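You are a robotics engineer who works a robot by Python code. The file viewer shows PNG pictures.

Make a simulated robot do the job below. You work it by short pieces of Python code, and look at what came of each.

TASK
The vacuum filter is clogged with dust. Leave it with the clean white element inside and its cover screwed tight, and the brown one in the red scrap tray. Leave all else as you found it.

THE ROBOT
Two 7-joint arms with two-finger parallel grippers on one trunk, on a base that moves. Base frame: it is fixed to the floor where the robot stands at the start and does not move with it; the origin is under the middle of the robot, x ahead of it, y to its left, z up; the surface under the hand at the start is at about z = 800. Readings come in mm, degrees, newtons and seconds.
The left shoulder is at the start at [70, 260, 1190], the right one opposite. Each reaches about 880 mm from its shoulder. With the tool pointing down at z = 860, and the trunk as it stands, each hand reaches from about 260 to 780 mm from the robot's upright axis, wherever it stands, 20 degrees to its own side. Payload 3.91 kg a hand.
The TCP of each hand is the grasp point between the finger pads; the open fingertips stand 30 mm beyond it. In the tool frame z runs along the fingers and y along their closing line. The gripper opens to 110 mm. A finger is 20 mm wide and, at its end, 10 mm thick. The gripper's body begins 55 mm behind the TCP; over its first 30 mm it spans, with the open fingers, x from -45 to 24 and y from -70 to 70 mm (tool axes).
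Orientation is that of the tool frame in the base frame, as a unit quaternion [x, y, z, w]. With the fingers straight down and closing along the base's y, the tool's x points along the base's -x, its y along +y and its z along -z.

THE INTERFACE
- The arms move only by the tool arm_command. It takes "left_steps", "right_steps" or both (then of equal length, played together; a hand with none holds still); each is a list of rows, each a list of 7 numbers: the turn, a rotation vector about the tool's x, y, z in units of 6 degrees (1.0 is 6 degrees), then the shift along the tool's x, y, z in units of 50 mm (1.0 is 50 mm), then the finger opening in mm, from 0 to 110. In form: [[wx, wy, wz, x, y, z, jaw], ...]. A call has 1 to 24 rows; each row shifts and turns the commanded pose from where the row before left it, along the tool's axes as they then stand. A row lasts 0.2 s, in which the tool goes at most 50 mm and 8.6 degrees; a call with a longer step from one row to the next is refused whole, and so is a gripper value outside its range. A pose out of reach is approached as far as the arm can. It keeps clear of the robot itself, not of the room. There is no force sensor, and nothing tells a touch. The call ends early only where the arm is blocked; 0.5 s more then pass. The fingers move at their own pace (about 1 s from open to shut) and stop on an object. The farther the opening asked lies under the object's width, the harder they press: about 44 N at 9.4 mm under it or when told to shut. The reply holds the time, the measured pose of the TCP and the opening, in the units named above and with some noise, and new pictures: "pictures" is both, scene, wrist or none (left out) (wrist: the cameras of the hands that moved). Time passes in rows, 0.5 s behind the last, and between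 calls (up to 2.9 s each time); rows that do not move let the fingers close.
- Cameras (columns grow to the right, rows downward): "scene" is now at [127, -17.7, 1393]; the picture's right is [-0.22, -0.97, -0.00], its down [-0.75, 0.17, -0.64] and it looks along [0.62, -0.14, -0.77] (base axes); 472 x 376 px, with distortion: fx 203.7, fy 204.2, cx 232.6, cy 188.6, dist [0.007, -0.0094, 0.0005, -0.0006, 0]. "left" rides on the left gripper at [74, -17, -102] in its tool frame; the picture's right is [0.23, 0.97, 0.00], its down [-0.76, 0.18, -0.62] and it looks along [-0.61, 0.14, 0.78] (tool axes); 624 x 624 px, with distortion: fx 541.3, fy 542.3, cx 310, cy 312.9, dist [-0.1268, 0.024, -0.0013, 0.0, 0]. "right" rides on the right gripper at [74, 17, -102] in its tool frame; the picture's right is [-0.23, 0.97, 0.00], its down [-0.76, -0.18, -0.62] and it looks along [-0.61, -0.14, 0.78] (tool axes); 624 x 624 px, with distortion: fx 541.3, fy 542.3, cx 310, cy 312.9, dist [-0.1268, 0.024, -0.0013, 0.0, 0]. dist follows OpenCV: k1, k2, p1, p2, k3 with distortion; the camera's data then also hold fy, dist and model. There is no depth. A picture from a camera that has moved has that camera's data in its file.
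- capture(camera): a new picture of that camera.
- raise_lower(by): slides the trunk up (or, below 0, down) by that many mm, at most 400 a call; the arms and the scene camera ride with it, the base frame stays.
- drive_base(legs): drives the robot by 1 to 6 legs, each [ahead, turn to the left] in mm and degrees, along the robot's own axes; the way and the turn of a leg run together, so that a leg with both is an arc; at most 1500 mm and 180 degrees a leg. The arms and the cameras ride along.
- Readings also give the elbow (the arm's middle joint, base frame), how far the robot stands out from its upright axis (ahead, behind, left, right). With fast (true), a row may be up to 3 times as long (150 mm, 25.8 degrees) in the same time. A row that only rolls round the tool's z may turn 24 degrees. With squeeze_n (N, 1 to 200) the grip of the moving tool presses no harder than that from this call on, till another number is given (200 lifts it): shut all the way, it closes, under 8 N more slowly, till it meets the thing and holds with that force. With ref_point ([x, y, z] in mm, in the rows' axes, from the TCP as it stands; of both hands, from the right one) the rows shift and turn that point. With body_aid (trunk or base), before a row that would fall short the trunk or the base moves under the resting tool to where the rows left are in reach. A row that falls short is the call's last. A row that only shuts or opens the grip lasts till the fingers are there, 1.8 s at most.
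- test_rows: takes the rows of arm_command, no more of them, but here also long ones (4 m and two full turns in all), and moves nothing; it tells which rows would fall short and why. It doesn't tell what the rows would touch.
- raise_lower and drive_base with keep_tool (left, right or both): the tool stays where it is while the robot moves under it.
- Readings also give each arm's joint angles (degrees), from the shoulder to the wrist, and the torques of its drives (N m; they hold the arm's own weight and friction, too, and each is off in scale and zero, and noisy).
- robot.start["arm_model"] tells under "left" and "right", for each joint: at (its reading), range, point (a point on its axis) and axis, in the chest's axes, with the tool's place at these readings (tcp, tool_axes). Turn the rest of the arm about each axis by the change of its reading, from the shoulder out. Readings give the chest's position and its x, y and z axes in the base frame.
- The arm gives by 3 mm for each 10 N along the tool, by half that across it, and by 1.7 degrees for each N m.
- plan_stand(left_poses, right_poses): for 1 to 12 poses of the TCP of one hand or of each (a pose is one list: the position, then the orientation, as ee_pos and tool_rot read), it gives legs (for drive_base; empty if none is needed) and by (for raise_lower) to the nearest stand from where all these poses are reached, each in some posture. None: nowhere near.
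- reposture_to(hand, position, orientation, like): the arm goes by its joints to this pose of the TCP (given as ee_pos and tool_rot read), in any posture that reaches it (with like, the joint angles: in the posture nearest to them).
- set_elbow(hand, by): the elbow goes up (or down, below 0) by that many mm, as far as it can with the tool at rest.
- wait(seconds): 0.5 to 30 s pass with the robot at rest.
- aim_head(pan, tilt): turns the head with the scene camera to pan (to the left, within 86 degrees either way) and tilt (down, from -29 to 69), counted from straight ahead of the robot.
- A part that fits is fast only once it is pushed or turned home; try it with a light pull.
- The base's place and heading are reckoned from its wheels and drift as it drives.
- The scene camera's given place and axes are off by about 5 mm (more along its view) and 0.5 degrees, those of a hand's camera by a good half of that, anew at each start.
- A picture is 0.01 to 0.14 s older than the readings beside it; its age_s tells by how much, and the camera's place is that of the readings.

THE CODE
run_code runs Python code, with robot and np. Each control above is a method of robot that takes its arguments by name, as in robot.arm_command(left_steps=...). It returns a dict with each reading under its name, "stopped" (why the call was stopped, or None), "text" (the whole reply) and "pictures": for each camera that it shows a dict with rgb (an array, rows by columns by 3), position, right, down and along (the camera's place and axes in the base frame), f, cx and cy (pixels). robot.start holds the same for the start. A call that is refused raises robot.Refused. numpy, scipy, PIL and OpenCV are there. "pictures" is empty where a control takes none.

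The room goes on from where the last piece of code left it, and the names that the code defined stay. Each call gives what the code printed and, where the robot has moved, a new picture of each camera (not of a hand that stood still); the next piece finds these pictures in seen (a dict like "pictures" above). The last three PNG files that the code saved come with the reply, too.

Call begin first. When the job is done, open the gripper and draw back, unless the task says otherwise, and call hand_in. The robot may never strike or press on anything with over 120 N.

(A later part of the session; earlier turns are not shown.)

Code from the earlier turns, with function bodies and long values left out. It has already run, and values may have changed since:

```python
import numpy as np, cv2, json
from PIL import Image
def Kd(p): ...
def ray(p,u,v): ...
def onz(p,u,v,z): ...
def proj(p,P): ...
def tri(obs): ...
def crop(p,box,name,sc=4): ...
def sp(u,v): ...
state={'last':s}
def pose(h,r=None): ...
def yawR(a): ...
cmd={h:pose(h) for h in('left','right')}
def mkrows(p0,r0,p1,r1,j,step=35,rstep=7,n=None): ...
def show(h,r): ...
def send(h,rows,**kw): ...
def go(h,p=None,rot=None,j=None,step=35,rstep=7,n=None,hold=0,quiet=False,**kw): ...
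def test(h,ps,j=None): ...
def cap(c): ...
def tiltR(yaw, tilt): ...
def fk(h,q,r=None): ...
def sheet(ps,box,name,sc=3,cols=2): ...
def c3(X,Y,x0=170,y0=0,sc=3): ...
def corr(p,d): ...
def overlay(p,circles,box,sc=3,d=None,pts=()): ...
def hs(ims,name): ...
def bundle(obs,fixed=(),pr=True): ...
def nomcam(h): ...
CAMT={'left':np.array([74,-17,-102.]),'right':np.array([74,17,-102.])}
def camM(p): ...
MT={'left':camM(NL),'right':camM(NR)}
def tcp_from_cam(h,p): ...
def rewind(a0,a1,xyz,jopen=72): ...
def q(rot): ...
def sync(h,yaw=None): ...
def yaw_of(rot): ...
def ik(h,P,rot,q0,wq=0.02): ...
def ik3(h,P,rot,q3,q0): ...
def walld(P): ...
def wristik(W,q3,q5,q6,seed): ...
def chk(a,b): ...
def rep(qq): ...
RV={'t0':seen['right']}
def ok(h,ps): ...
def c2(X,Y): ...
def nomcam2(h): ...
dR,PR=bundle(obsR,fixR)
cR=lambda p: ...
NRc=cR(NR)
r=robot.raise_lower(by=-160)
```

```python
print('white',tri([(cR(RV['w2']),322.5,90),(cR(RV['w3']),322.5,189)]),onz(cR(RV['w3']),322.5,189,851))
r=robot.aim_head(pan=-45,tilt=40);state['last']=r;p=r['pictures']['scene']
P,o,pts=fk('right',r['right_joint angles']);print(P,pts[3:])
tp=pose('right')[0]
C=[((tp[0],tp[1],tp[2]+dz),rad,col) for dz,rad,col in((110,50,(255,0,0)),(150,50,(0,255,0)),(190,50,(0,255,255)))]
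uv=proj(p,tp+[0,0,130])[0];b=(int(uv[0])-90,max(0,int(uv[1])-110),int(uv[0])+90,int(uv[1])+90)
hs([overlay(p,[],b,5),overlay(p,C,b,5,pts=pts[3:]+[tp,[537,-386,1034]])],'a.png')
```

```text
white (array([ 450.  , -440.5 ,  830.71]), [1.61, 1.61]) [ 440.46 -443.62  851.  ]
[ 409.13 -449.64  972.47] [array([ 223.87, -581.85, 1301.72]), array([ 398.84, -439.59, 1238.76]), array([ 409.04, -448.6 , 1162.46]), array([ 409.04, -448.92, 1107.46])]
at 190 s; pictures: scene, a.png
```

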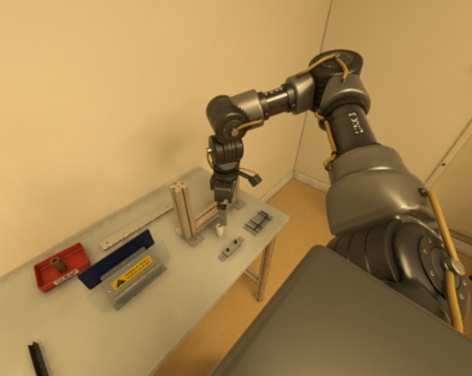

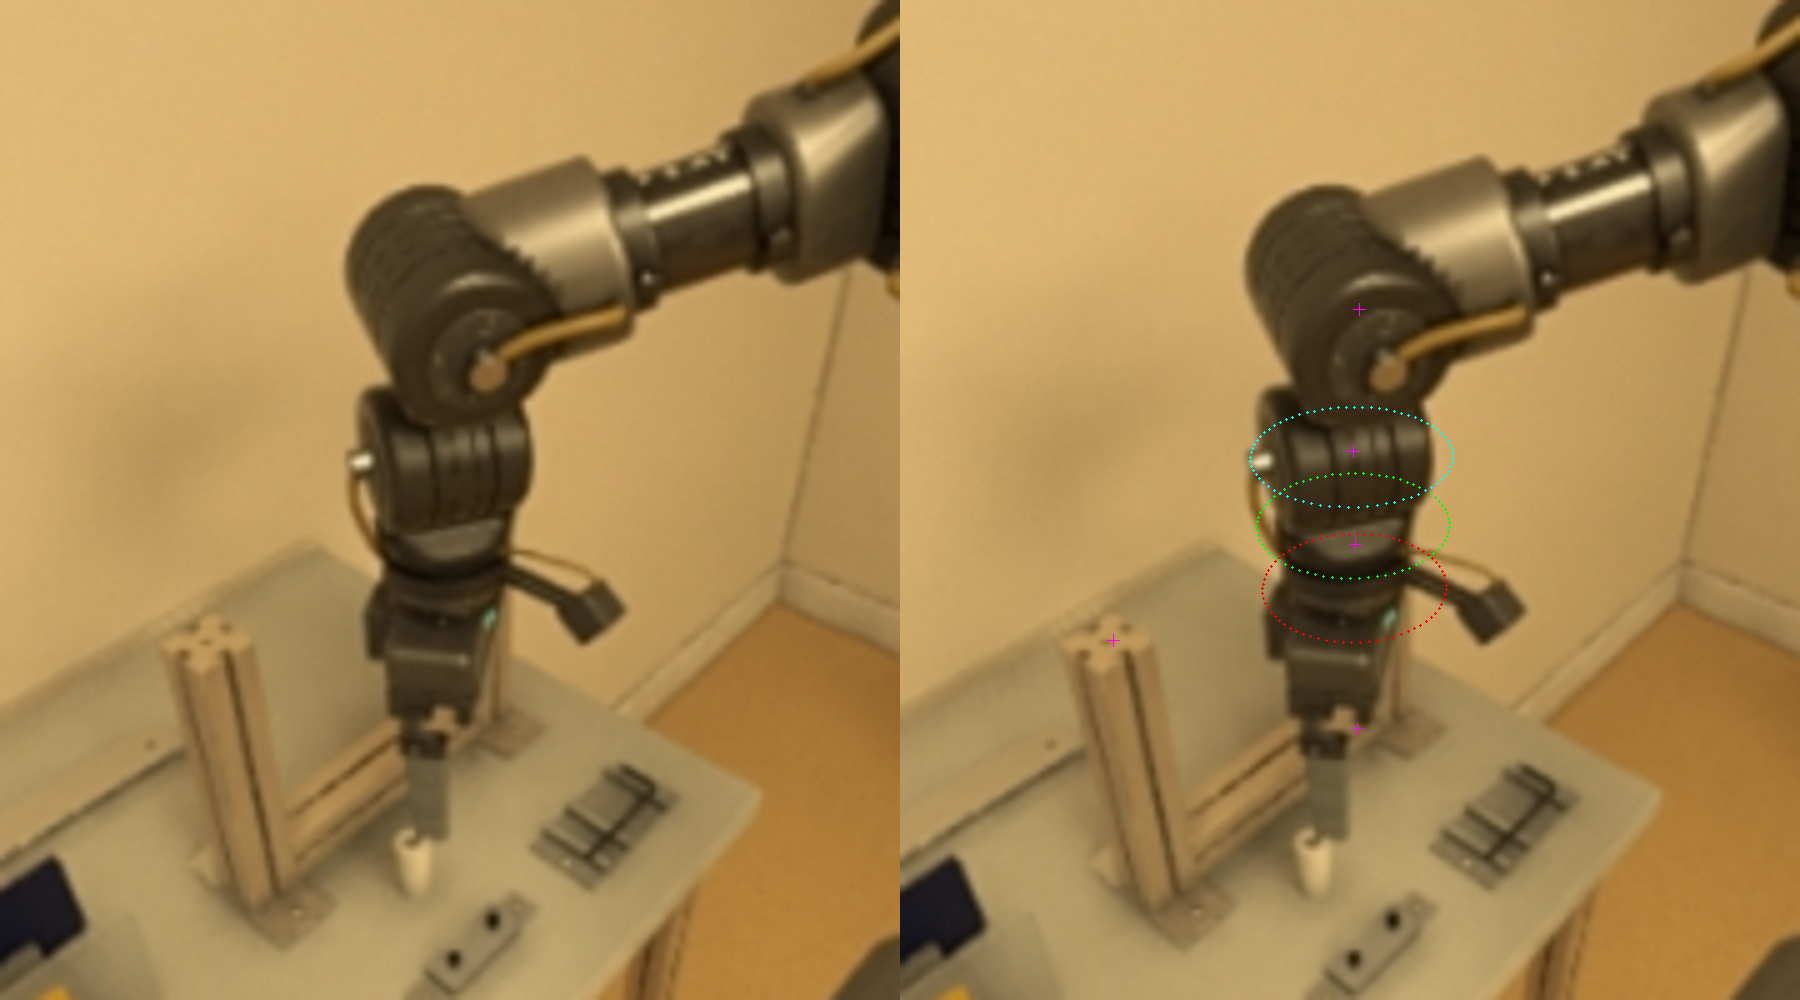

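```python
r=go('right',[441,-443,940],yawR(20),j=56,step=20)
r=go('right',[441,-443,897],yawR(20),step=15,hold=2)
RV['w4']=cap('right')
def fitcirc(pc,pts,z,rad=None,z_free=False):
    # circle in a plane z=const of camera pc's frame of reference
    P=np.array([onz(pc,u,v,z)[:2] for u,v in pts])
    A=np.c_[2*P,np.ones(len(P))];b=(P**2).sum(1);x=np.linalg.lstsq(A,b,rcond=None)[0]
    rr=np.sqrt(x[2]+x[0]**2+x[1]**2);return x[:2],rr,np.std(np.linalg.norm(P-x[:2],axis=1))
from scipy.ndimage import map_coordinates,gaussian_filter
def edgecirc(pc,rgb,c,z,rad,sign,win=2.0,angs=None,ch=None,it=2):
    g=gaussian_filter(rgb.astype(float).mean(2) if ch is None else ch,0.8)
    c=np.array(c,float)
    for _ in range(it):
        pts=[]
        for a in (np.radians(np.arange(0,360,8)) if angs is None else np.radians(angs)):
            rs=np.linspace(rad-win,rad+win,81);P=np.c_[c[0]+rs*np.cos(a),c[1]+rs*np.sin(a),np.full(81,z)]
            uv=proj(pc,P);I=map_coordinates(g,[uv[:,1],uv[:,0]],order=3 if False else 1);d=sign*np.gradient(gaussian_filter(I,2))
            k=np.argmax(d);pts.append((uv[k],d[k]))
        th=0.35*np.median([d for _,d in pts]);good=[u for u,d in pts if d>th]
        c,rr,sd=fitcirc(pc,good,z)
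        P=np.array([onz(pc,u,v,z)[:2] for u,v in good]);e=np.abs(np.linalg.norm(P-c,axis=1)-rr)
        good=[u for u,x in zip(good,e) if x<max(0.2,1.5*sd)];c,rr,sd=fitcirc(pc,good,z)
    return c,rr,sd,len(good)
print('ref brown f60',edgecirc(NRc,RV['f60']['rgb'],(0,0),46.5,6,1))
print('ref brown held',edgecirc(NRc,RV['e2']['rgb'],(0,0),2.5,6,1))
print('white',edgecirc(NRc,RV['w4']['rgb'],(0,0),46.5,6,1,win=4),edgecirc(NRc,RV['w4']['rgb'],(0,0),46.5,12,-1,win=4))
sheet([RV['f60'],RV['w4']],(240,100,400,260),'a.png',5)
```

```text
right t 190.7 pos [ 442.4 -443.9  939.9] err [ 1.4 -0.9 -0.1] rot err [0.43 0.19 0.04] jaw 86.9 stop None
   q [113.7, 48.5, -124.1, 114.0, -69.2, 8.2, 117.7] tau [19.27, -5.06, 7.58, -2.84, -0.26, -0.11, 0.12]
right t 192.3 pos [ 440.4 -444.8  896.4] err [-0.6 -1.8 -0.6] rot err [0.54 0.21 0.15] jaw 56.0 stop None
   q [108.9, 47.9, -126.3, 112.5, -64.8, 3.9, 116.6] tau [19.56, -3.49, 7.26, -2.21, -0.3, -0.25, 0.11]
ref brown f60 (array([0.47, 0.18]), np.float64(6.050211595374469), np.float64(0.04783474417528351), 45)
ref brown held (array([1.18, 0.03]), np.float64(6.0414321810388065), np.float64(0.05754306345919395), 38)
white (array([1.25, 0.09]), np.float64(6.105454359926651), np.float64(0.06092173014119532), 44) (array([0.92, 0.07]), np.float64(11.94738849895917), np.float64(0.24995870620841038), 35)
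at 192 s; pictures: scene, right, a.png
```

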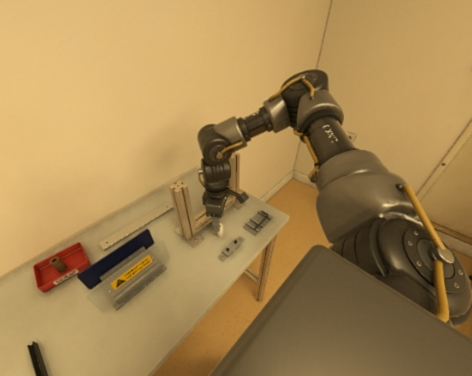

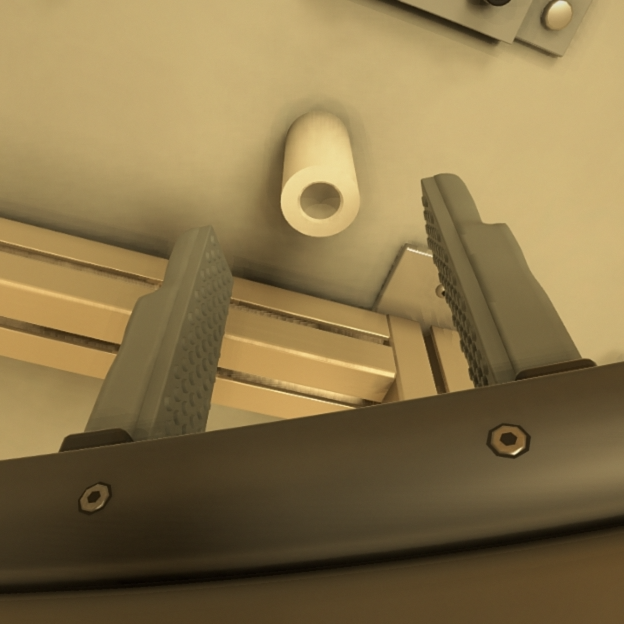

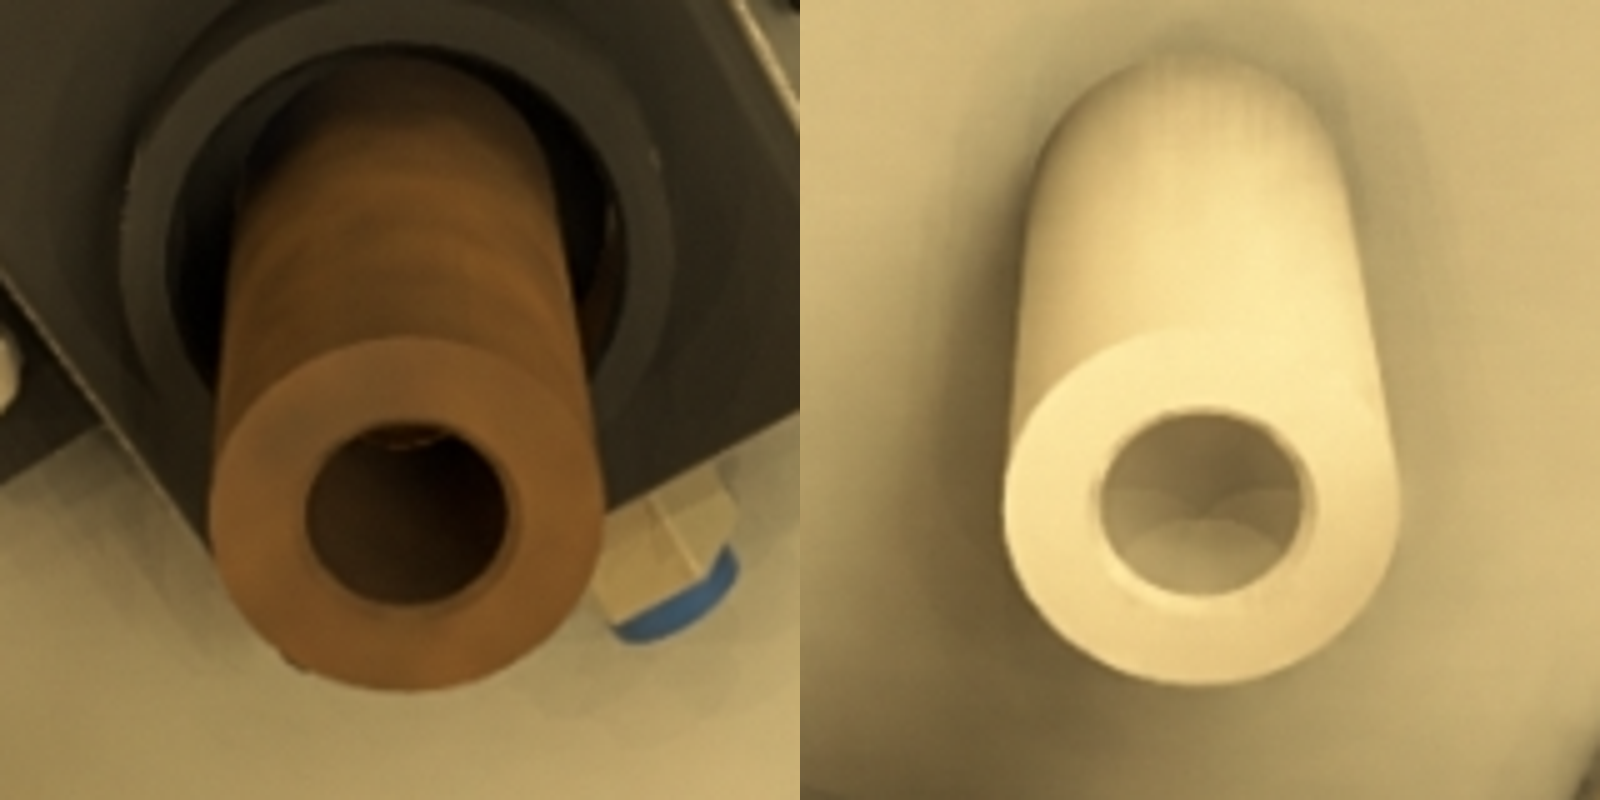

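```python
def level(h):
    p,rot=pose(h);cp,cr=cmd[h];cmd[h]=(cp,rot);return cr
tr_=level('right')
r=go('right',[440.5,-443.2,875],tr_,step=10,hold=1)
r=go('right',[440.5,-443.2,853.5],None,step=8,hold=2)
RV['w5']=cap('right')
print('white',edgecirc(NRc,RV['w5']['rgb'],(1,0),2.5,6,1,win=3))
sheet([RV['pre'],RV['w5']],(220,130,420,350),'a.png',4)
```

```text
right t 193.5 pos [ 440.6 -443.6  873.8] err [ 0.1 -0.4 -1.2] rot err [-0.19 -0.27 -0.08] jaw 56.0 stop None
   q [102.9, 48.4, -122.4, 111.3, -65.9, -0.3, 116.0] tau [19.69, -3.0, 7.36, -1.83, -0.2, -0.07, 0.02]
right t 194.5 pos [ 441.2 -443.2  853.4] err [ 0.7  0.  -0.1] rot err [-0.23 -0.04  0.04] jaw 56.0 stop None
   q [99.9, 48.0, -122.6, 109.7, -64.1, -2.2, 114.8] tau [20.3, -1.59, 7.53, -1.59, -0.22, -0.2, 0.11]
white (array([ 1.54, -0.04]), np.float64(6.06387618356328), np.float64(0.06781757021730495), 39)
at 195 s; pictures: scene, right, a.png
```

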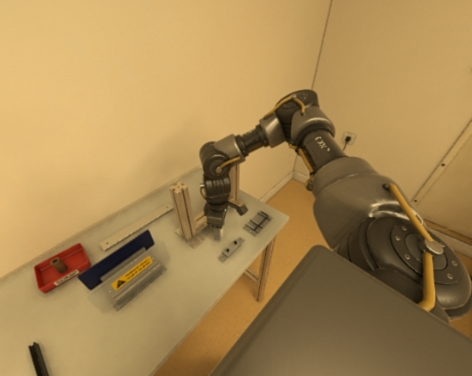

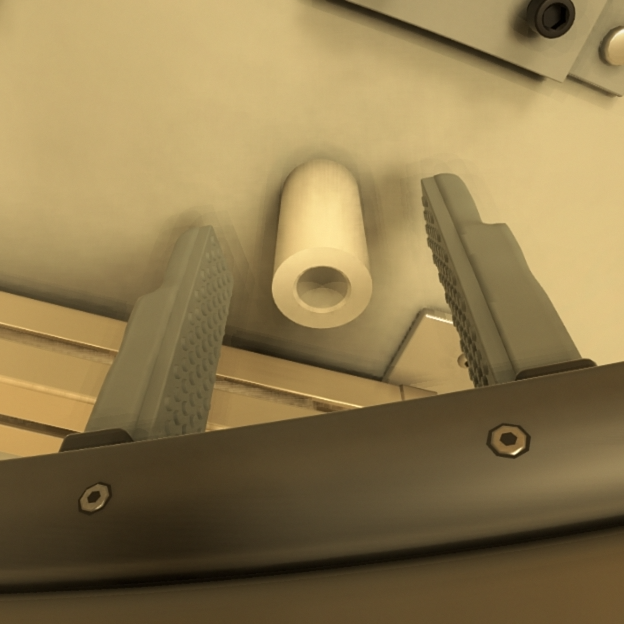

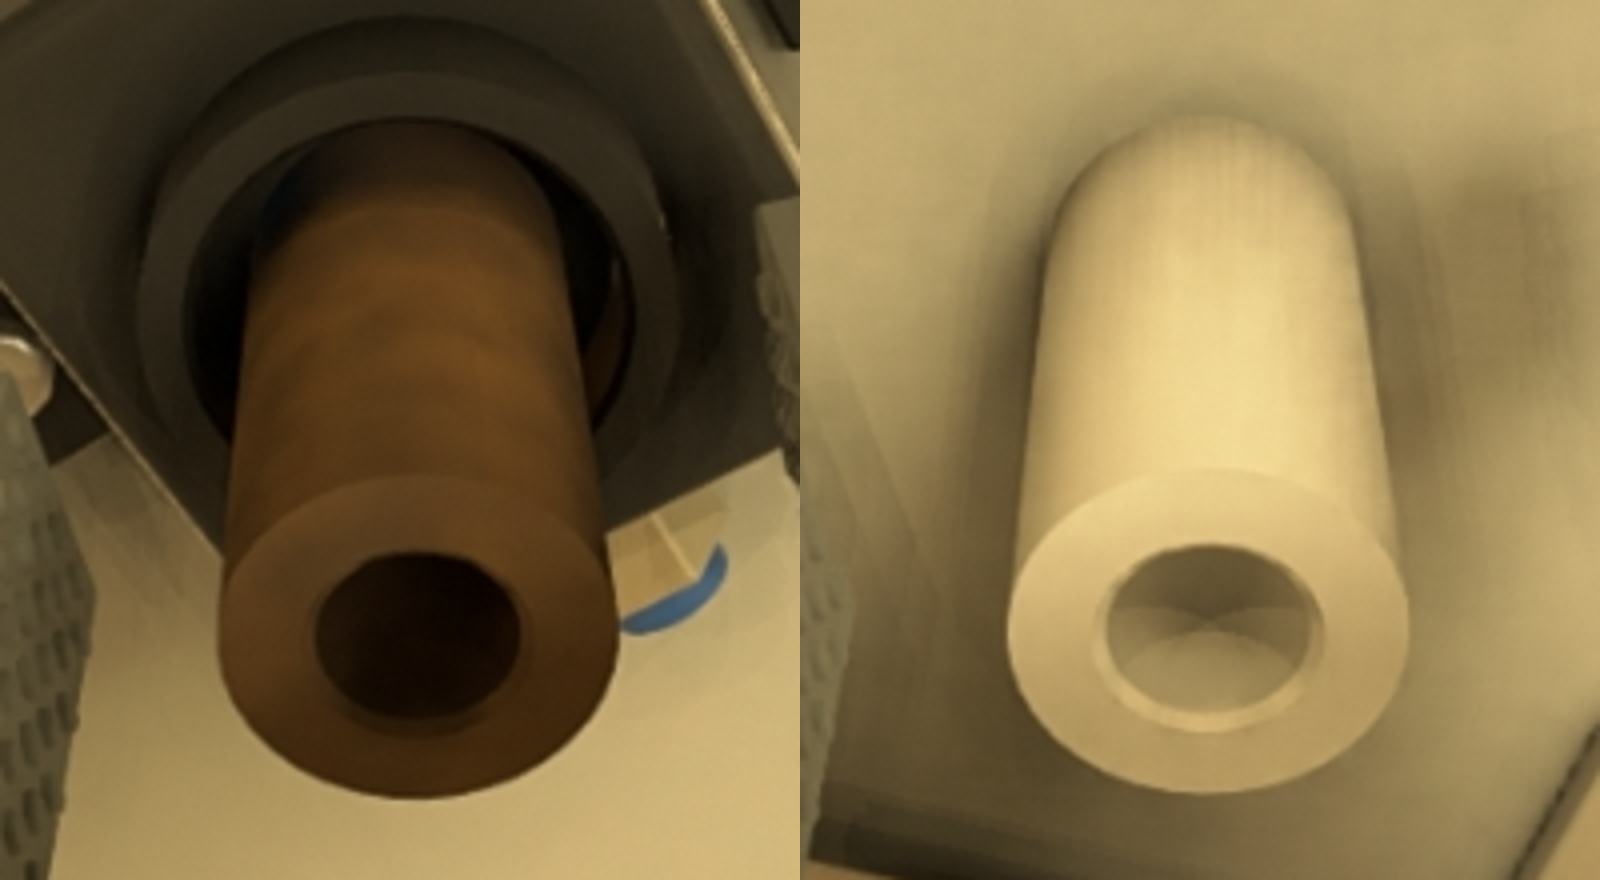

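```python
r=go('right',None,None,j=34,hold=1)
r=go('right',None,None,j=0,hold=3,squeeze_n=25)
r=go('right',[440.5,-443.2,900],None,step=12)
r=go('right',[420,-450,970],None,step=20,hold=1)
RV['w6']=cap('right')
print('white',edgecirc(NRc,RV['w6']['rgb'],(1,0),2.5,6,1,win=3))
sheet([RV['e2'],RV['w6']],(220,130,420,350),'a.png',4)
if r['right_grip_width']>20:
    r=robot.raise_lower(by=160);state['last']=r;sync('right');sync('left');print(cmd['right'][0])
    ok('right',[([500,-330,1130],yawR(20)),([600,-150,1130],yawR(35))])
```

```text
right t 195.9 pos [ 441.  -443.6  853.1] err [ 0.5 -0.4 -0.4] rot err [-0.23 -0.04  0.04] jaw 34.0 stop None
   q [99.8, 48.0, -122.6, 109.7, -64.1, -2.3, 114.8] tau [19.51, -1.5, 7.19, -1.78, -0.21, -0.18, 0.03]
right t 197.7 pos [ 441.6 -443.3  852.9] err [ 1.1 -0.1 -0.6] rot err [-0.23 -0.04  0.04] jaw 22.8 stop None
   q [99.8, 47.9, -122.6, 109.5, -64.1, -2.2, 114.7] tau [19.41, -2.19, 7.35, -1.83, -0.18, -0.19, 0.06]
right t 198.9 pos [ 440.5 -444.4  900.5] err [ 0.  -1.2  0.5] rot err [-0.23 -0.04  0.04] jaw 22.8 stop None
   q [105.3, 49.2, -120.3, 112.7, -69.2, 2.0, 116.7] tau [19.85, -2.84, 7.41, -2.7, -0.29, -0.15, -0.06]
right t 200.5 pos [ 420.8 -450.6  969.4] err [ 0.8 -0.6 -0.6] rot err [-0.23 -0.04  0.04] jaw 22.8 stop None
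   q [116.5, 52.6, -119.4, 118.8, -75.8, 9.9, 118.8] tau [18.01, -4.85, 7.71, -2.79, -0.18, -0.22, 0.05]
white (array([1.07, 0.08]), np.float64(6.0380488971794115), np.float64(0.06261963819405118), 44)
[ 420.7 -450.4 1129.5]
every row is in reach
at 203 s; pictures: scene, right, left, a.png
```

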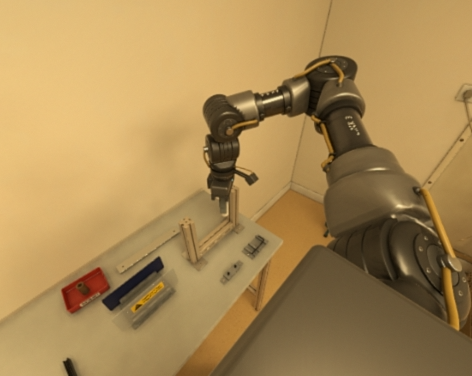

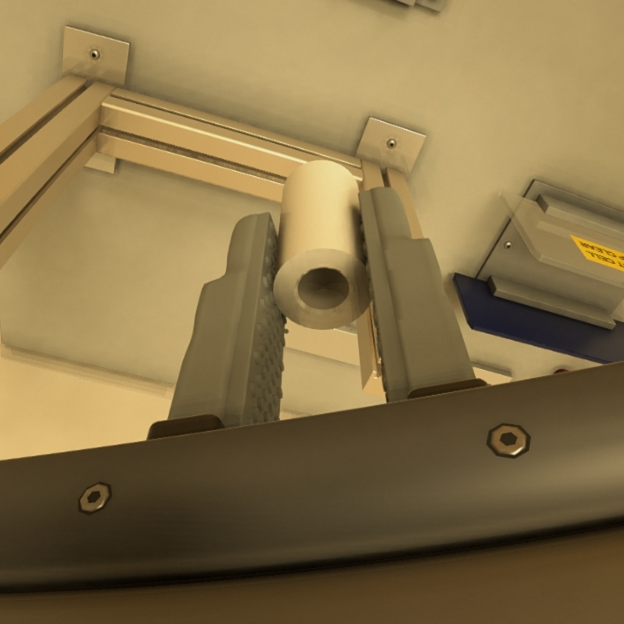

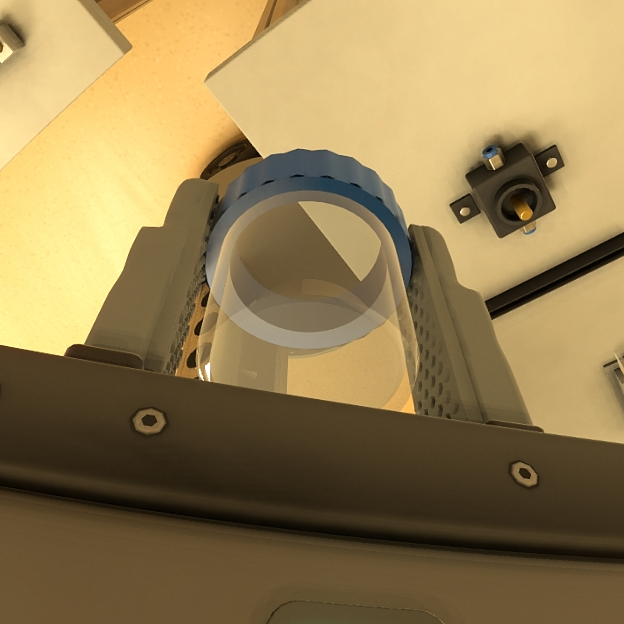

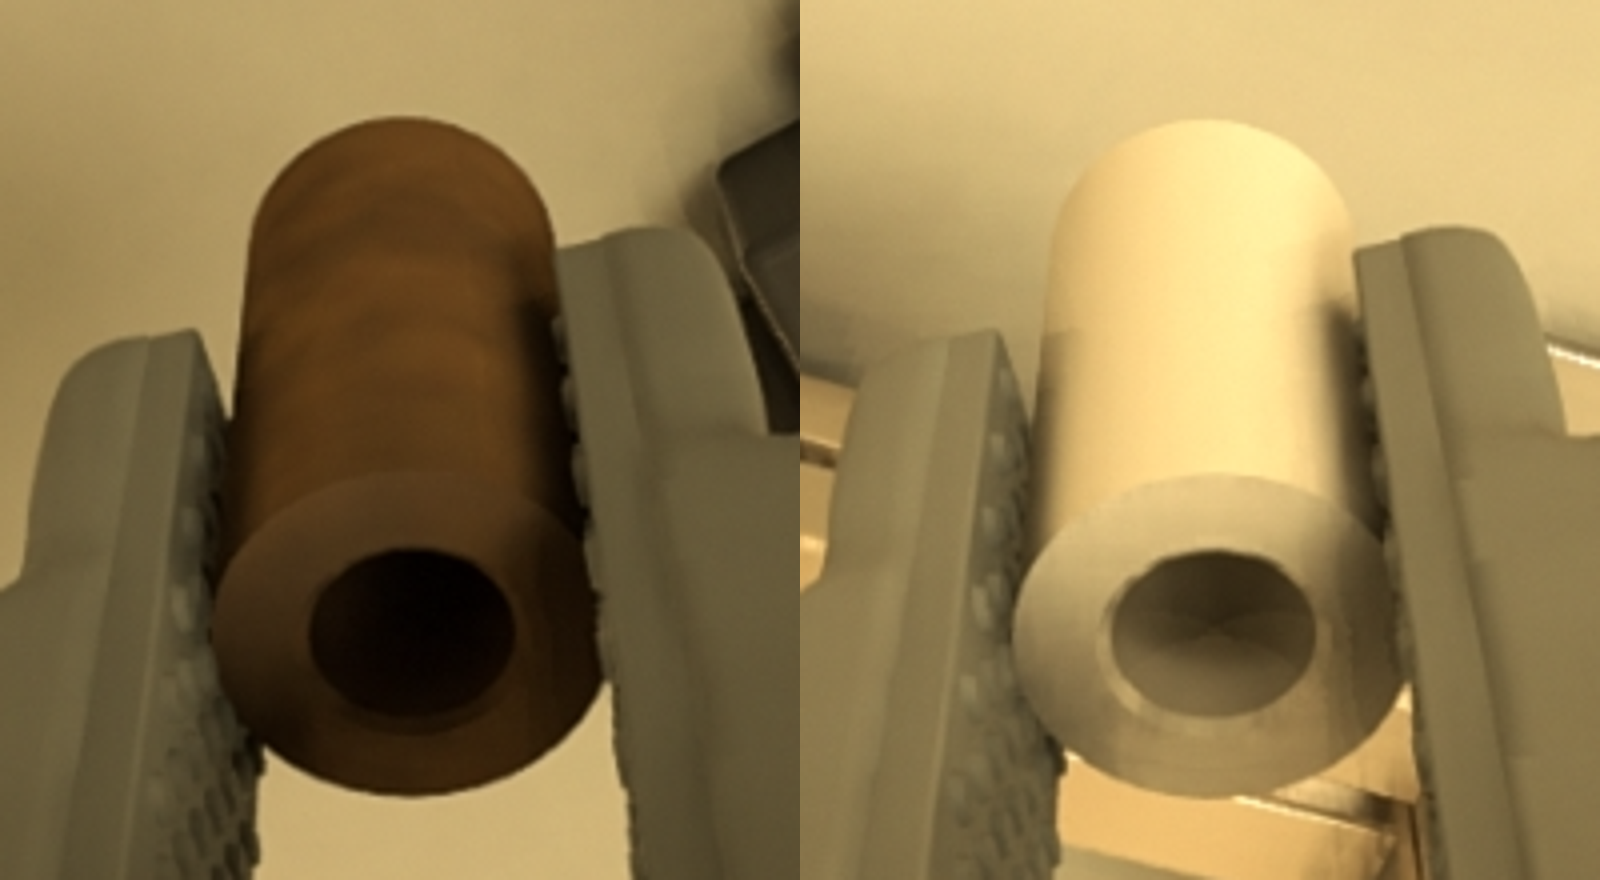

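```python
r=go('right',[480,-310,1130],yawR(20),step=30)
r=go('right',[610,-130,1130],yawR(35),step=30,hold=1)
r=robot.drive_base(legs=[[0,30]],keep_tool='both');state['last']=r;print(r['robot x, y, heading'],r['stopped'],r['left_joint angles'],r['right_joint angles'])
r=robot.aim_head(pan=-5,tilt=50.6);state['last']=r
r=robot.raise_lower(by=-160);state['last']=r;sync('right');sync('left');print(cmd['right'][0],cmd['left'][0])
if ok('right',[([600,60,975],yawR(60)),([596,195.3,960],yawR(60)),([596,195.3,880],yawR(60))]):
    r=go('right',[600,60,975],yawR(60),step=30)
    r=go('right',[596,195.3,960],yawR(60),step=25,hold=2)
    RV['q960']=cap('right')
    sheet([RV['p960'],RV['q960']],(200,20,440,260),'a.png',3)
```

```text
right t 205.1 pos [ 480.1 -310.1 1129.8] err [ 0.1 -0.1 -0.2] rot err [-0.23 -0.04 -0.08] jaw 22.8 stop None
   q [111.5, 30.7, -113.4, 116.5, -71.2, 11.0, 139.2] tau [21.88, -1.67, 7.78, -3.03, -0.19, -0.12, 0.02]
right t 207.6 pos [ 611.5 -129.9 1130.6] err [1.5 0.1 0.6] rot err [ 0.18 -0.18 -0.45] jaw 22.8 stop None
   q [108.3, -2.9, -114.1, 77.9, -69.0, 23.0, 122.1] tau [24.88, 1.95, 6.57, -4.36, -0.24, -0.18, 0.02]
[77.2, 19.1, 15.2] None [117.7, 25.0, -129.3, 91.1, -62.3, 24.4, -11.3] [112.3, 40.7, -114.6, 116.5, -74.0, 10.6, 144.2]
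[ 610.5 -130.2  970.7] [565.4 423.5 993.3]
every row is in reach
right t 218.9 pos [599.8  58.8 973.4] err [-0.2 -1.2 -1.6] rot err [-0.16  0.04 -0.25] jaw 22.8 stop None
   q [110.9, 12.1, -113.2, 99.8, -68.4, 16.9, 132.4] tau [22.97, 0.82, 7.61, -3.75, -0.13, -0.22, -0.04]
right t 221.1 pos [597.8 195.7 959.7] err [ 1.8  0.4 -0.3] rot err [ 0.    0.   -0.25] jaw 22.8 stop None
   q [107.2, -9.1, -114.7, 72.7, -68.2, 24.1, 128.5] tau [24.19, 2.53, 6.2, -4.78, -0.2, -0.07, 0.04]
at 221 s; pictures: scene, right, left, a.png
```

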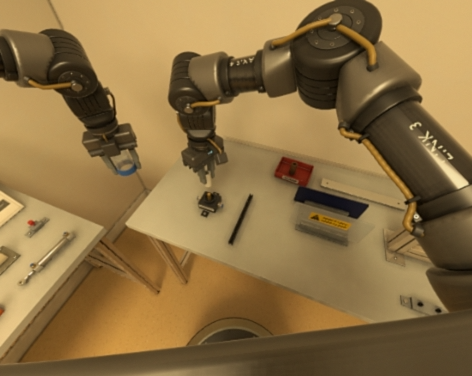

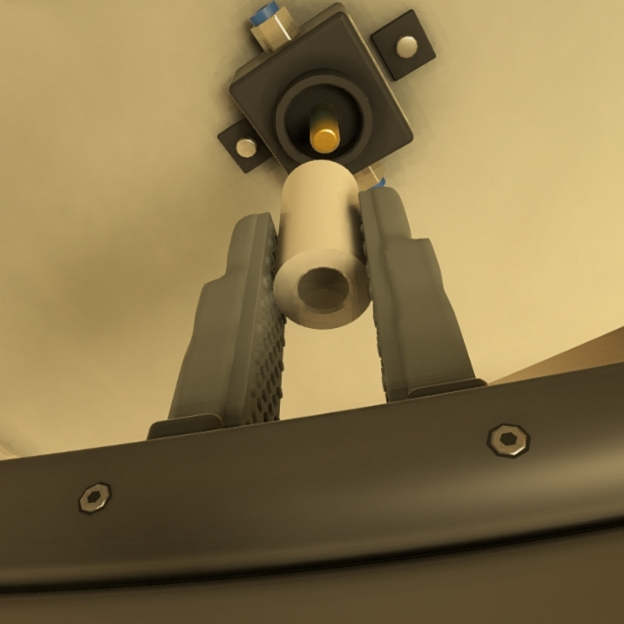

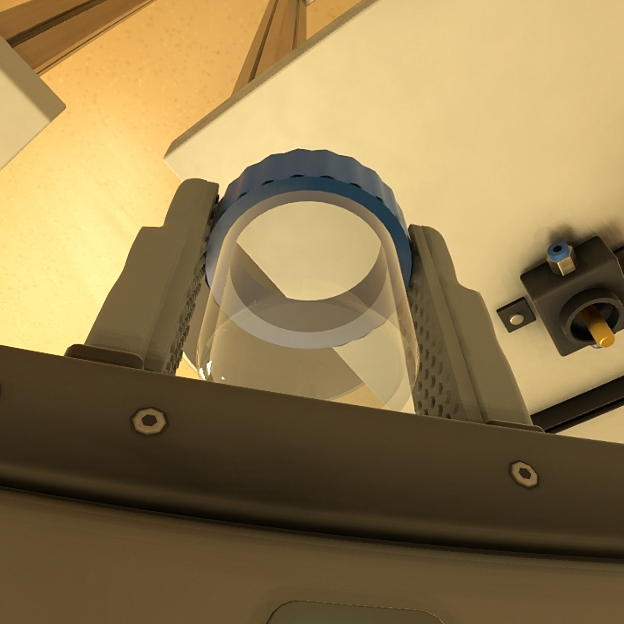

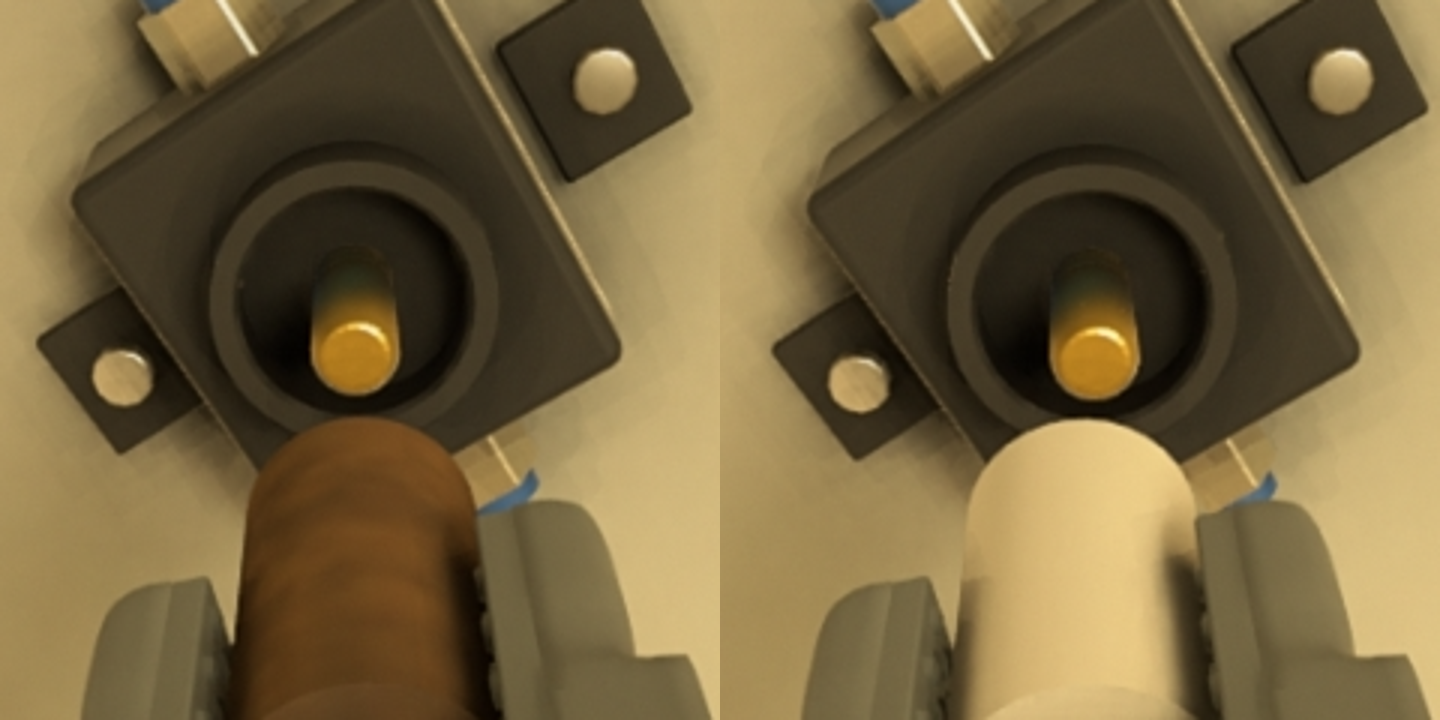

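```python
from scipy import ndimage as ndi
def blob(rgb,uv,rad=22):
    g=rgb.astype(float).mean(2);u,v=int(round(uv[0])),int(round(uv[1]))
    x0,y0=max(0,u-rad-10),max(0,v-rad-10);sub=g[y0:v+rad+10,x0:u+rad+10]
    sub=cv2.resize(sub,None,fx=4,fy=4,interpolation=cv2.INTER_CUBIC)
    lo=np.percentile(sub,15);m=sub>lo+45
    lab,n=ndi.label(m);best=None
    for i in range(1,n+1):
        mm=ndi.binary_fill_holes(lab==i);a=mm.sum()/16
        if mm[0].any() or mm[-1].any() or mm[:,0].any() or mm[:,-1].any() or a<120: continue
        cy,cx=ndi.center_of_mass(mm);c=np.array([x0+(cx+.5)/4-.5,y0+(cy+.5)/4-.5])
        if best is None or np.linalg.norm(c-uv)<np.linalg.norm(best-uv): best=c
    return best
def filt_tool(p,Nc,d,B=(PR['b1'],PR['b2'])):
    pc=corr(p,d);uv=[blob(p['rgb'],proj(pc,b)[0]) for b in B]
    if any(x is None for x in uv): return None
    a,b=[onz(pc,*x,810.) for x in uv];o=pc['position'];k=86.2/np.linalg.norm(a-b)
    mid=o+((a+b)/2-o)*k
    Rt=camM(p)@MT['right' if Nc is NRc else 'left'].T;tcp=p['position']-Rt@CAMT['right' if Nc is NRc else 'left']
    return mid-tcp
for k in('f60','f150','f240','pre','gb','p885','p889','p895','p905','p915','p925','p940','p960','q960'):
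    print(k,filt_tool(RV[k],NRc,dR))
```

```text
f60 [  -0.59    0.17 -116.45]
f150 [   0.25   -0.73 -115.43]
f240 [   0.4     0.62 -115.88]
pre None
gb [ -1.28  -0.79 -72.97]
p885 [ -0.7   -1.14 -76.95]
p889 [ -0.62  -1.22 -80.3 ]
p895 [ -0.73  -1.22 -85.92]
p905 [ -0.56  -1.06 -96.56]
p915 [  -0.1    -1.13 -106.71]
p925 [  -0.37   -0.73 -115.19]
p940 [  -0.65   -0.5  -130.37]
p960 [  -0.33   -0.19 -150.38]
q960 [  -2.04    2.12 -149.14]
at 221 s; pictures: none, as the robot has not moved
```

```python
tgt=np.array([-0.55,-1.0])
P=np.array([596,195.3,930.])+[-1.5,3.1,0]
r=go('right',P,None,step=10,hold=2)
for z in(922,917,916,915.5):
    p=cap('right');m=filt_tool(p,NRc,dR);e=m[:2]-tgt;print('meas',m,'e',e)
    P=cmd['right'][0]+np.r_[e*0.9,0];P[2]=z
    r=go('right',P,None,step=5,hold=2)
p=cap('right');RV['q915']=p;m=filt_tool(p,NRc,dR);print('meas',m,'e',m[:2]-tgt)
sheet([RV['p915'],RV['q915']],(200,20,440,260),'a.png',3)
```

```text
right t 222.3 pos [595.6 197.5 930.4] err [ 1.1 -0.9  0.4] rot err [ 0.    0.   -0.25] jaw 22.8 stop None
   q [103.9, -9.9, -115.7, 71.6, -67.0, 21.6, 128.5] tau [24.81, 2.26, 6.49, -4.06, -0.2, -0.15, 0.1]
meas [  -0.66   -1.88 -119.69] e [-0.11 -0.88]
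right t 223.2 pos [595.1 198.1 921.8] err [ 0.7  0.5 -0.2] rot err [ 0.    0.   -0.25] jaw 22.8 stop None
   q [103.0, -9.8, -116.0, 71.6, -66.7, 20.8, 128.5] tau [24.63, 2.27, 6.38, -4.49, -0.16, -0.1, 0.02]
meas [  -0.02   -0.87 -111.85] e [0.53 0.13]
right t 224.4 pos [597.1 196.7 916.3] err [ 2.22 -1.02 -0.7 ] rot err [ 0.    0.   -0.25] jaw 22.8 stop None
   q [102.4, -9.8, -116.2, 71.4, -66.4, 20.3, 128.4] tau [24.17, 2.15, 6.21, -4.27, -0.13, -0.21, 0.03]
meas [  -0.75   -0.86 -106.88] e [-0.2   0.14]
right t 225.1 pos [597.3 196.8 916. ] err [ 2.6  -1.04  0.  ] rot err [ 0.    0.   -0.25] jaw 22.8 stop None
   q [102.3, -9.8, -116.2, 71.3, -66.4, 20.4, 128.3] tau [24.24, 1.18, 6.27, -4.44, -0.18, -0.13, 0.05]
meas [  -1.12   -0.39 -106.6 ] e [-0.57  0.61]
right t 225.8 pos [594.6 198.3 916. ] err [ 0.42 -0.09  0.5 ] rot err [ 0.    0.   -0.25] jaw 22.8 stop None
   q [102.3, -10.0, -116.2, 71.3, -66.5, 20.3, 128.4] tau [24.69, 1.98, 6.14, -4.08, -0.17, -0.19, 0.07]
meas [  -0.36   -1.46 -106.12] e [ 0.19 -0.46]
at 226 s; pictures: scene, right, a.png
```

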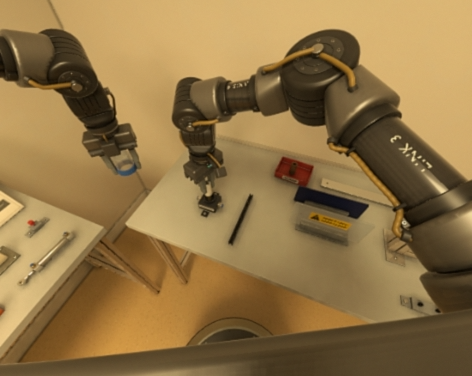

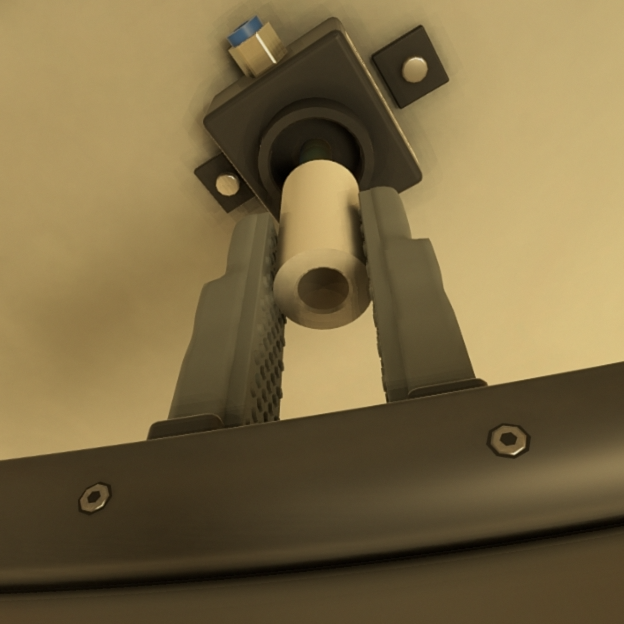

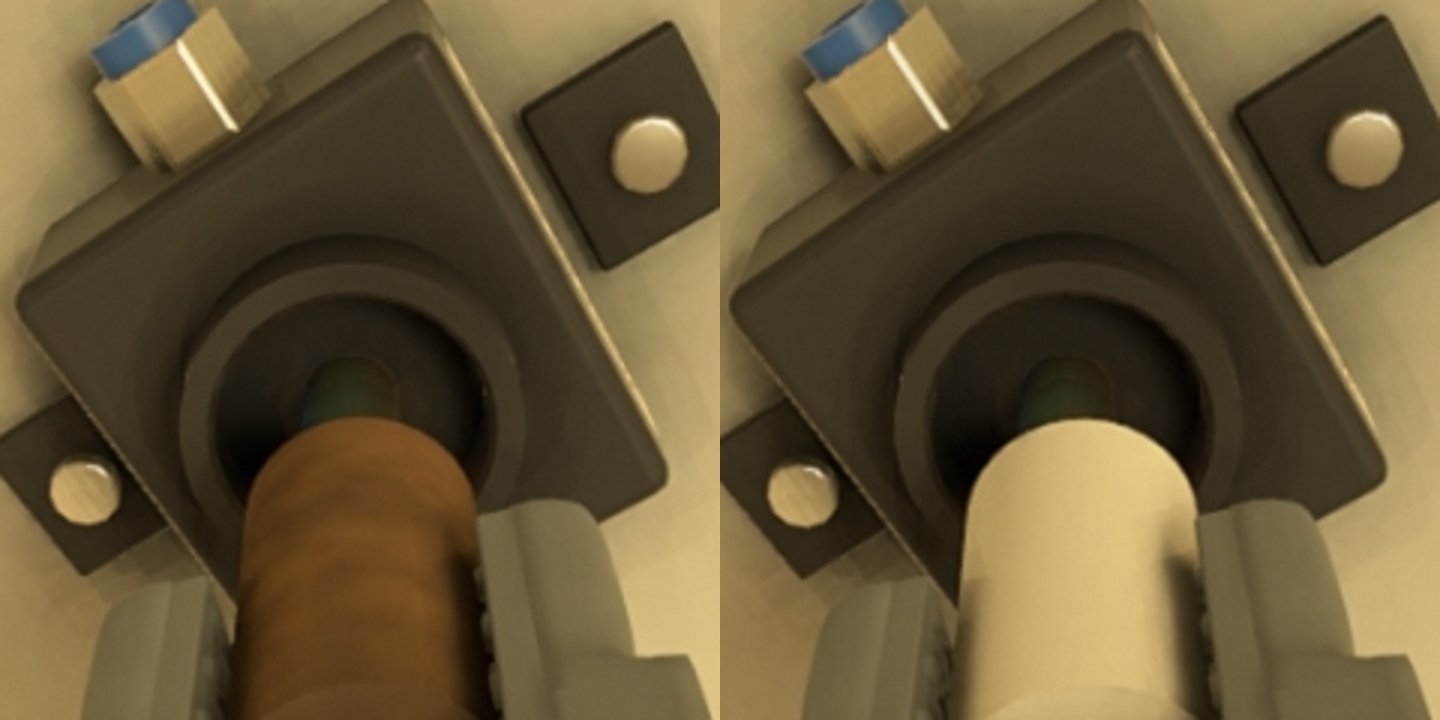

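```python
P=cmd['right'][0]+[0.15,-0.35,0]
for z in(913,910,907,903,897,891,886,884,882,880,878):
    P[2]=z;r=go('right',P.copy(),None,step=3,hold=1)
    p=cap('right');print('   meas',filt_tool(p,NRc,dR))
    if r['right_joint torques'][0]<21.8: break
RV['qin']=p
sheet([RV['gb'],RV['qin']],(180,60,460,340),'a.png',3)
```

```text
right t 226.3 pos [596.7 197.2 914.2] err [ 2.37 -0.84  1.2 ] rot err [ 0.    0.   -0.25] jaw 22.8 stop None
   q [102.8, -10.2, -117.8, 71.8, -64.7, 21.0, 129.3] tau [24.05, 2.36, 6.3, -3.71, -0.12, -0.24, 0.14]
   meas [  -0.82   -0.8  -104.53]
right t 227.4 pos [596.2 198.3 911.2] err [1.87 0.26 1.2 ] rot err [ 0.1   0.06 -0.41] jaw 22.8 stop None
   q [102.4, -10.4, -117.9, 71.5, -64.7, 20.8, 129.3] tau [24.37, 0.7, 6.97, -3.84, 0.2, 0.0, 0.12]
   meas [  -0.65   -0.69 -100.59]
right t 227.9 pos [594.4 197.7 907.1] err [ 0.07 -0.34  0.1 ] rot err [ 0.16 -0.04 -0.25] jaw 22.8 stop None
   q [102.1, -10.4, -118.0, 71.5, -64.5, 20.6, 129.2] tau [24.27, 1.47, 6.54, -4.72, 0.09, -0.11, -0.01]
   meas [ -0.44  -0.71 -98.12]
right t 228.9 pos [595.4 197.2 903.3] err [ 1.07 -0.84  0.3 ] rot err [ 0.16 -0.04 -0.25] jaw 22.8 stop None
   q [101.6, -10.4, -118.3, 71.2, -64.3, 20.3, 129.1] tau [24.73, 1.39, 6.97, -4.48, 0.11, -0.12, 0.01]
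   meas [ -0.42  -0.88 -93.54]
right t 229.5 pos [595.7 197.2 897.9] err [ 1.37 -0.84  0.9 ] rot err [-0.06  0.1  -0.41] jaw 22.8 stop None
   q [101.0, -10.7, -118.5, 70.6, -64.2, 20.1, 128.9] tau [24.51, 0.49, 7.03, -4.87, 0.59, -0.44, 0.0]
   meas [ -0.55  -0.83 -88.93]
right t 230.2 pos [594.8 197.5 892.2] err [ 0.47 -0.54  1.2 ] rot err [ 0.    0.   -0.41] jaw 22.8 stop None
   q [100.3, -10.8, -118.8, 70.3, -64.0, 19.6, 128.8] tau [24.46, 0.4, 7.21, -4.92, 0.74, -0.4, 0.01]
   meas [ -0.41  -0.98 -83.16]
right t 230.9 pos [594.5 196.9 887.3] err [ 0.17 -1.14  1.3 ] rot err [ 0.    0.   -0.41] jaw 22.8 stop None
   q [99.7, -10.9, -119.0, 70.0, -63.7, 19.2, 128.7] tau [24.37, -0.17, 7.21, -5.07, 0.7, -0.4, 0.07]
   meas [ -0.43  -0.95 -78.15]
right t 231.4 pos [595.5 197.6 885.7] err [ 1.17 -0.44  1.7 ] rot err [ 0.    0.   -0.41] jaw 22.8 stop None
   q [99.5, -10.9, -119.1, 69.9, -63.7, 19.1, 128.6] tau [24.34, -0.13, 7.08, -5.0, 0.74, -0.31, 0.02]
   meas [ -0.45  -0.9  -76.32]
right t 232.0 pos [595.7 197.6 882.7] err [ 1.37 -0.44  0.7 ] rot err [ 0.    0.   -0.41] jaw 22.8 stop None
   q [99.3, -10.9, -119.1, 69.8, -63.6, 18.9, 128.6] tau [24.25, 0.24, 7.2, -4.28, 0.71, -0.33, 0.03]
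   meas [ -0.5   -0.89 -73.75]
right t 232.5 pos [595.6 197.6 882.6] err [ 1.27 -0.44  2.6 ] rot err [ 0.    0.   -0.41] jaw 22.8 stop None
   q [99.2, -11.0, -119.2, 69.7, -63.5, 18.9, 128.5] tau [22.82, -0.3, 6.67, -4.02, 0.63, -0.29, 0.09]
   meas [ -0.47  -0.88 -73.45]
right t 233.0 pos [595.6 197.6 882.6] err [ 1.27 -0.44  4.6 ] rot err [ 0.06 -0.1  -0.25] jaw 22.8 stop None
   q [99.2, -11.0, -119.2, 69.6, -63.6, 18.9, 128.4] tau [20.14, -0.91, 5.94, -3.98, 0.78, -0.27, 0.05]
   meas [ -0.4   -0.85 -73.54]
at 233 s; pictures: scene, right, a.png
```

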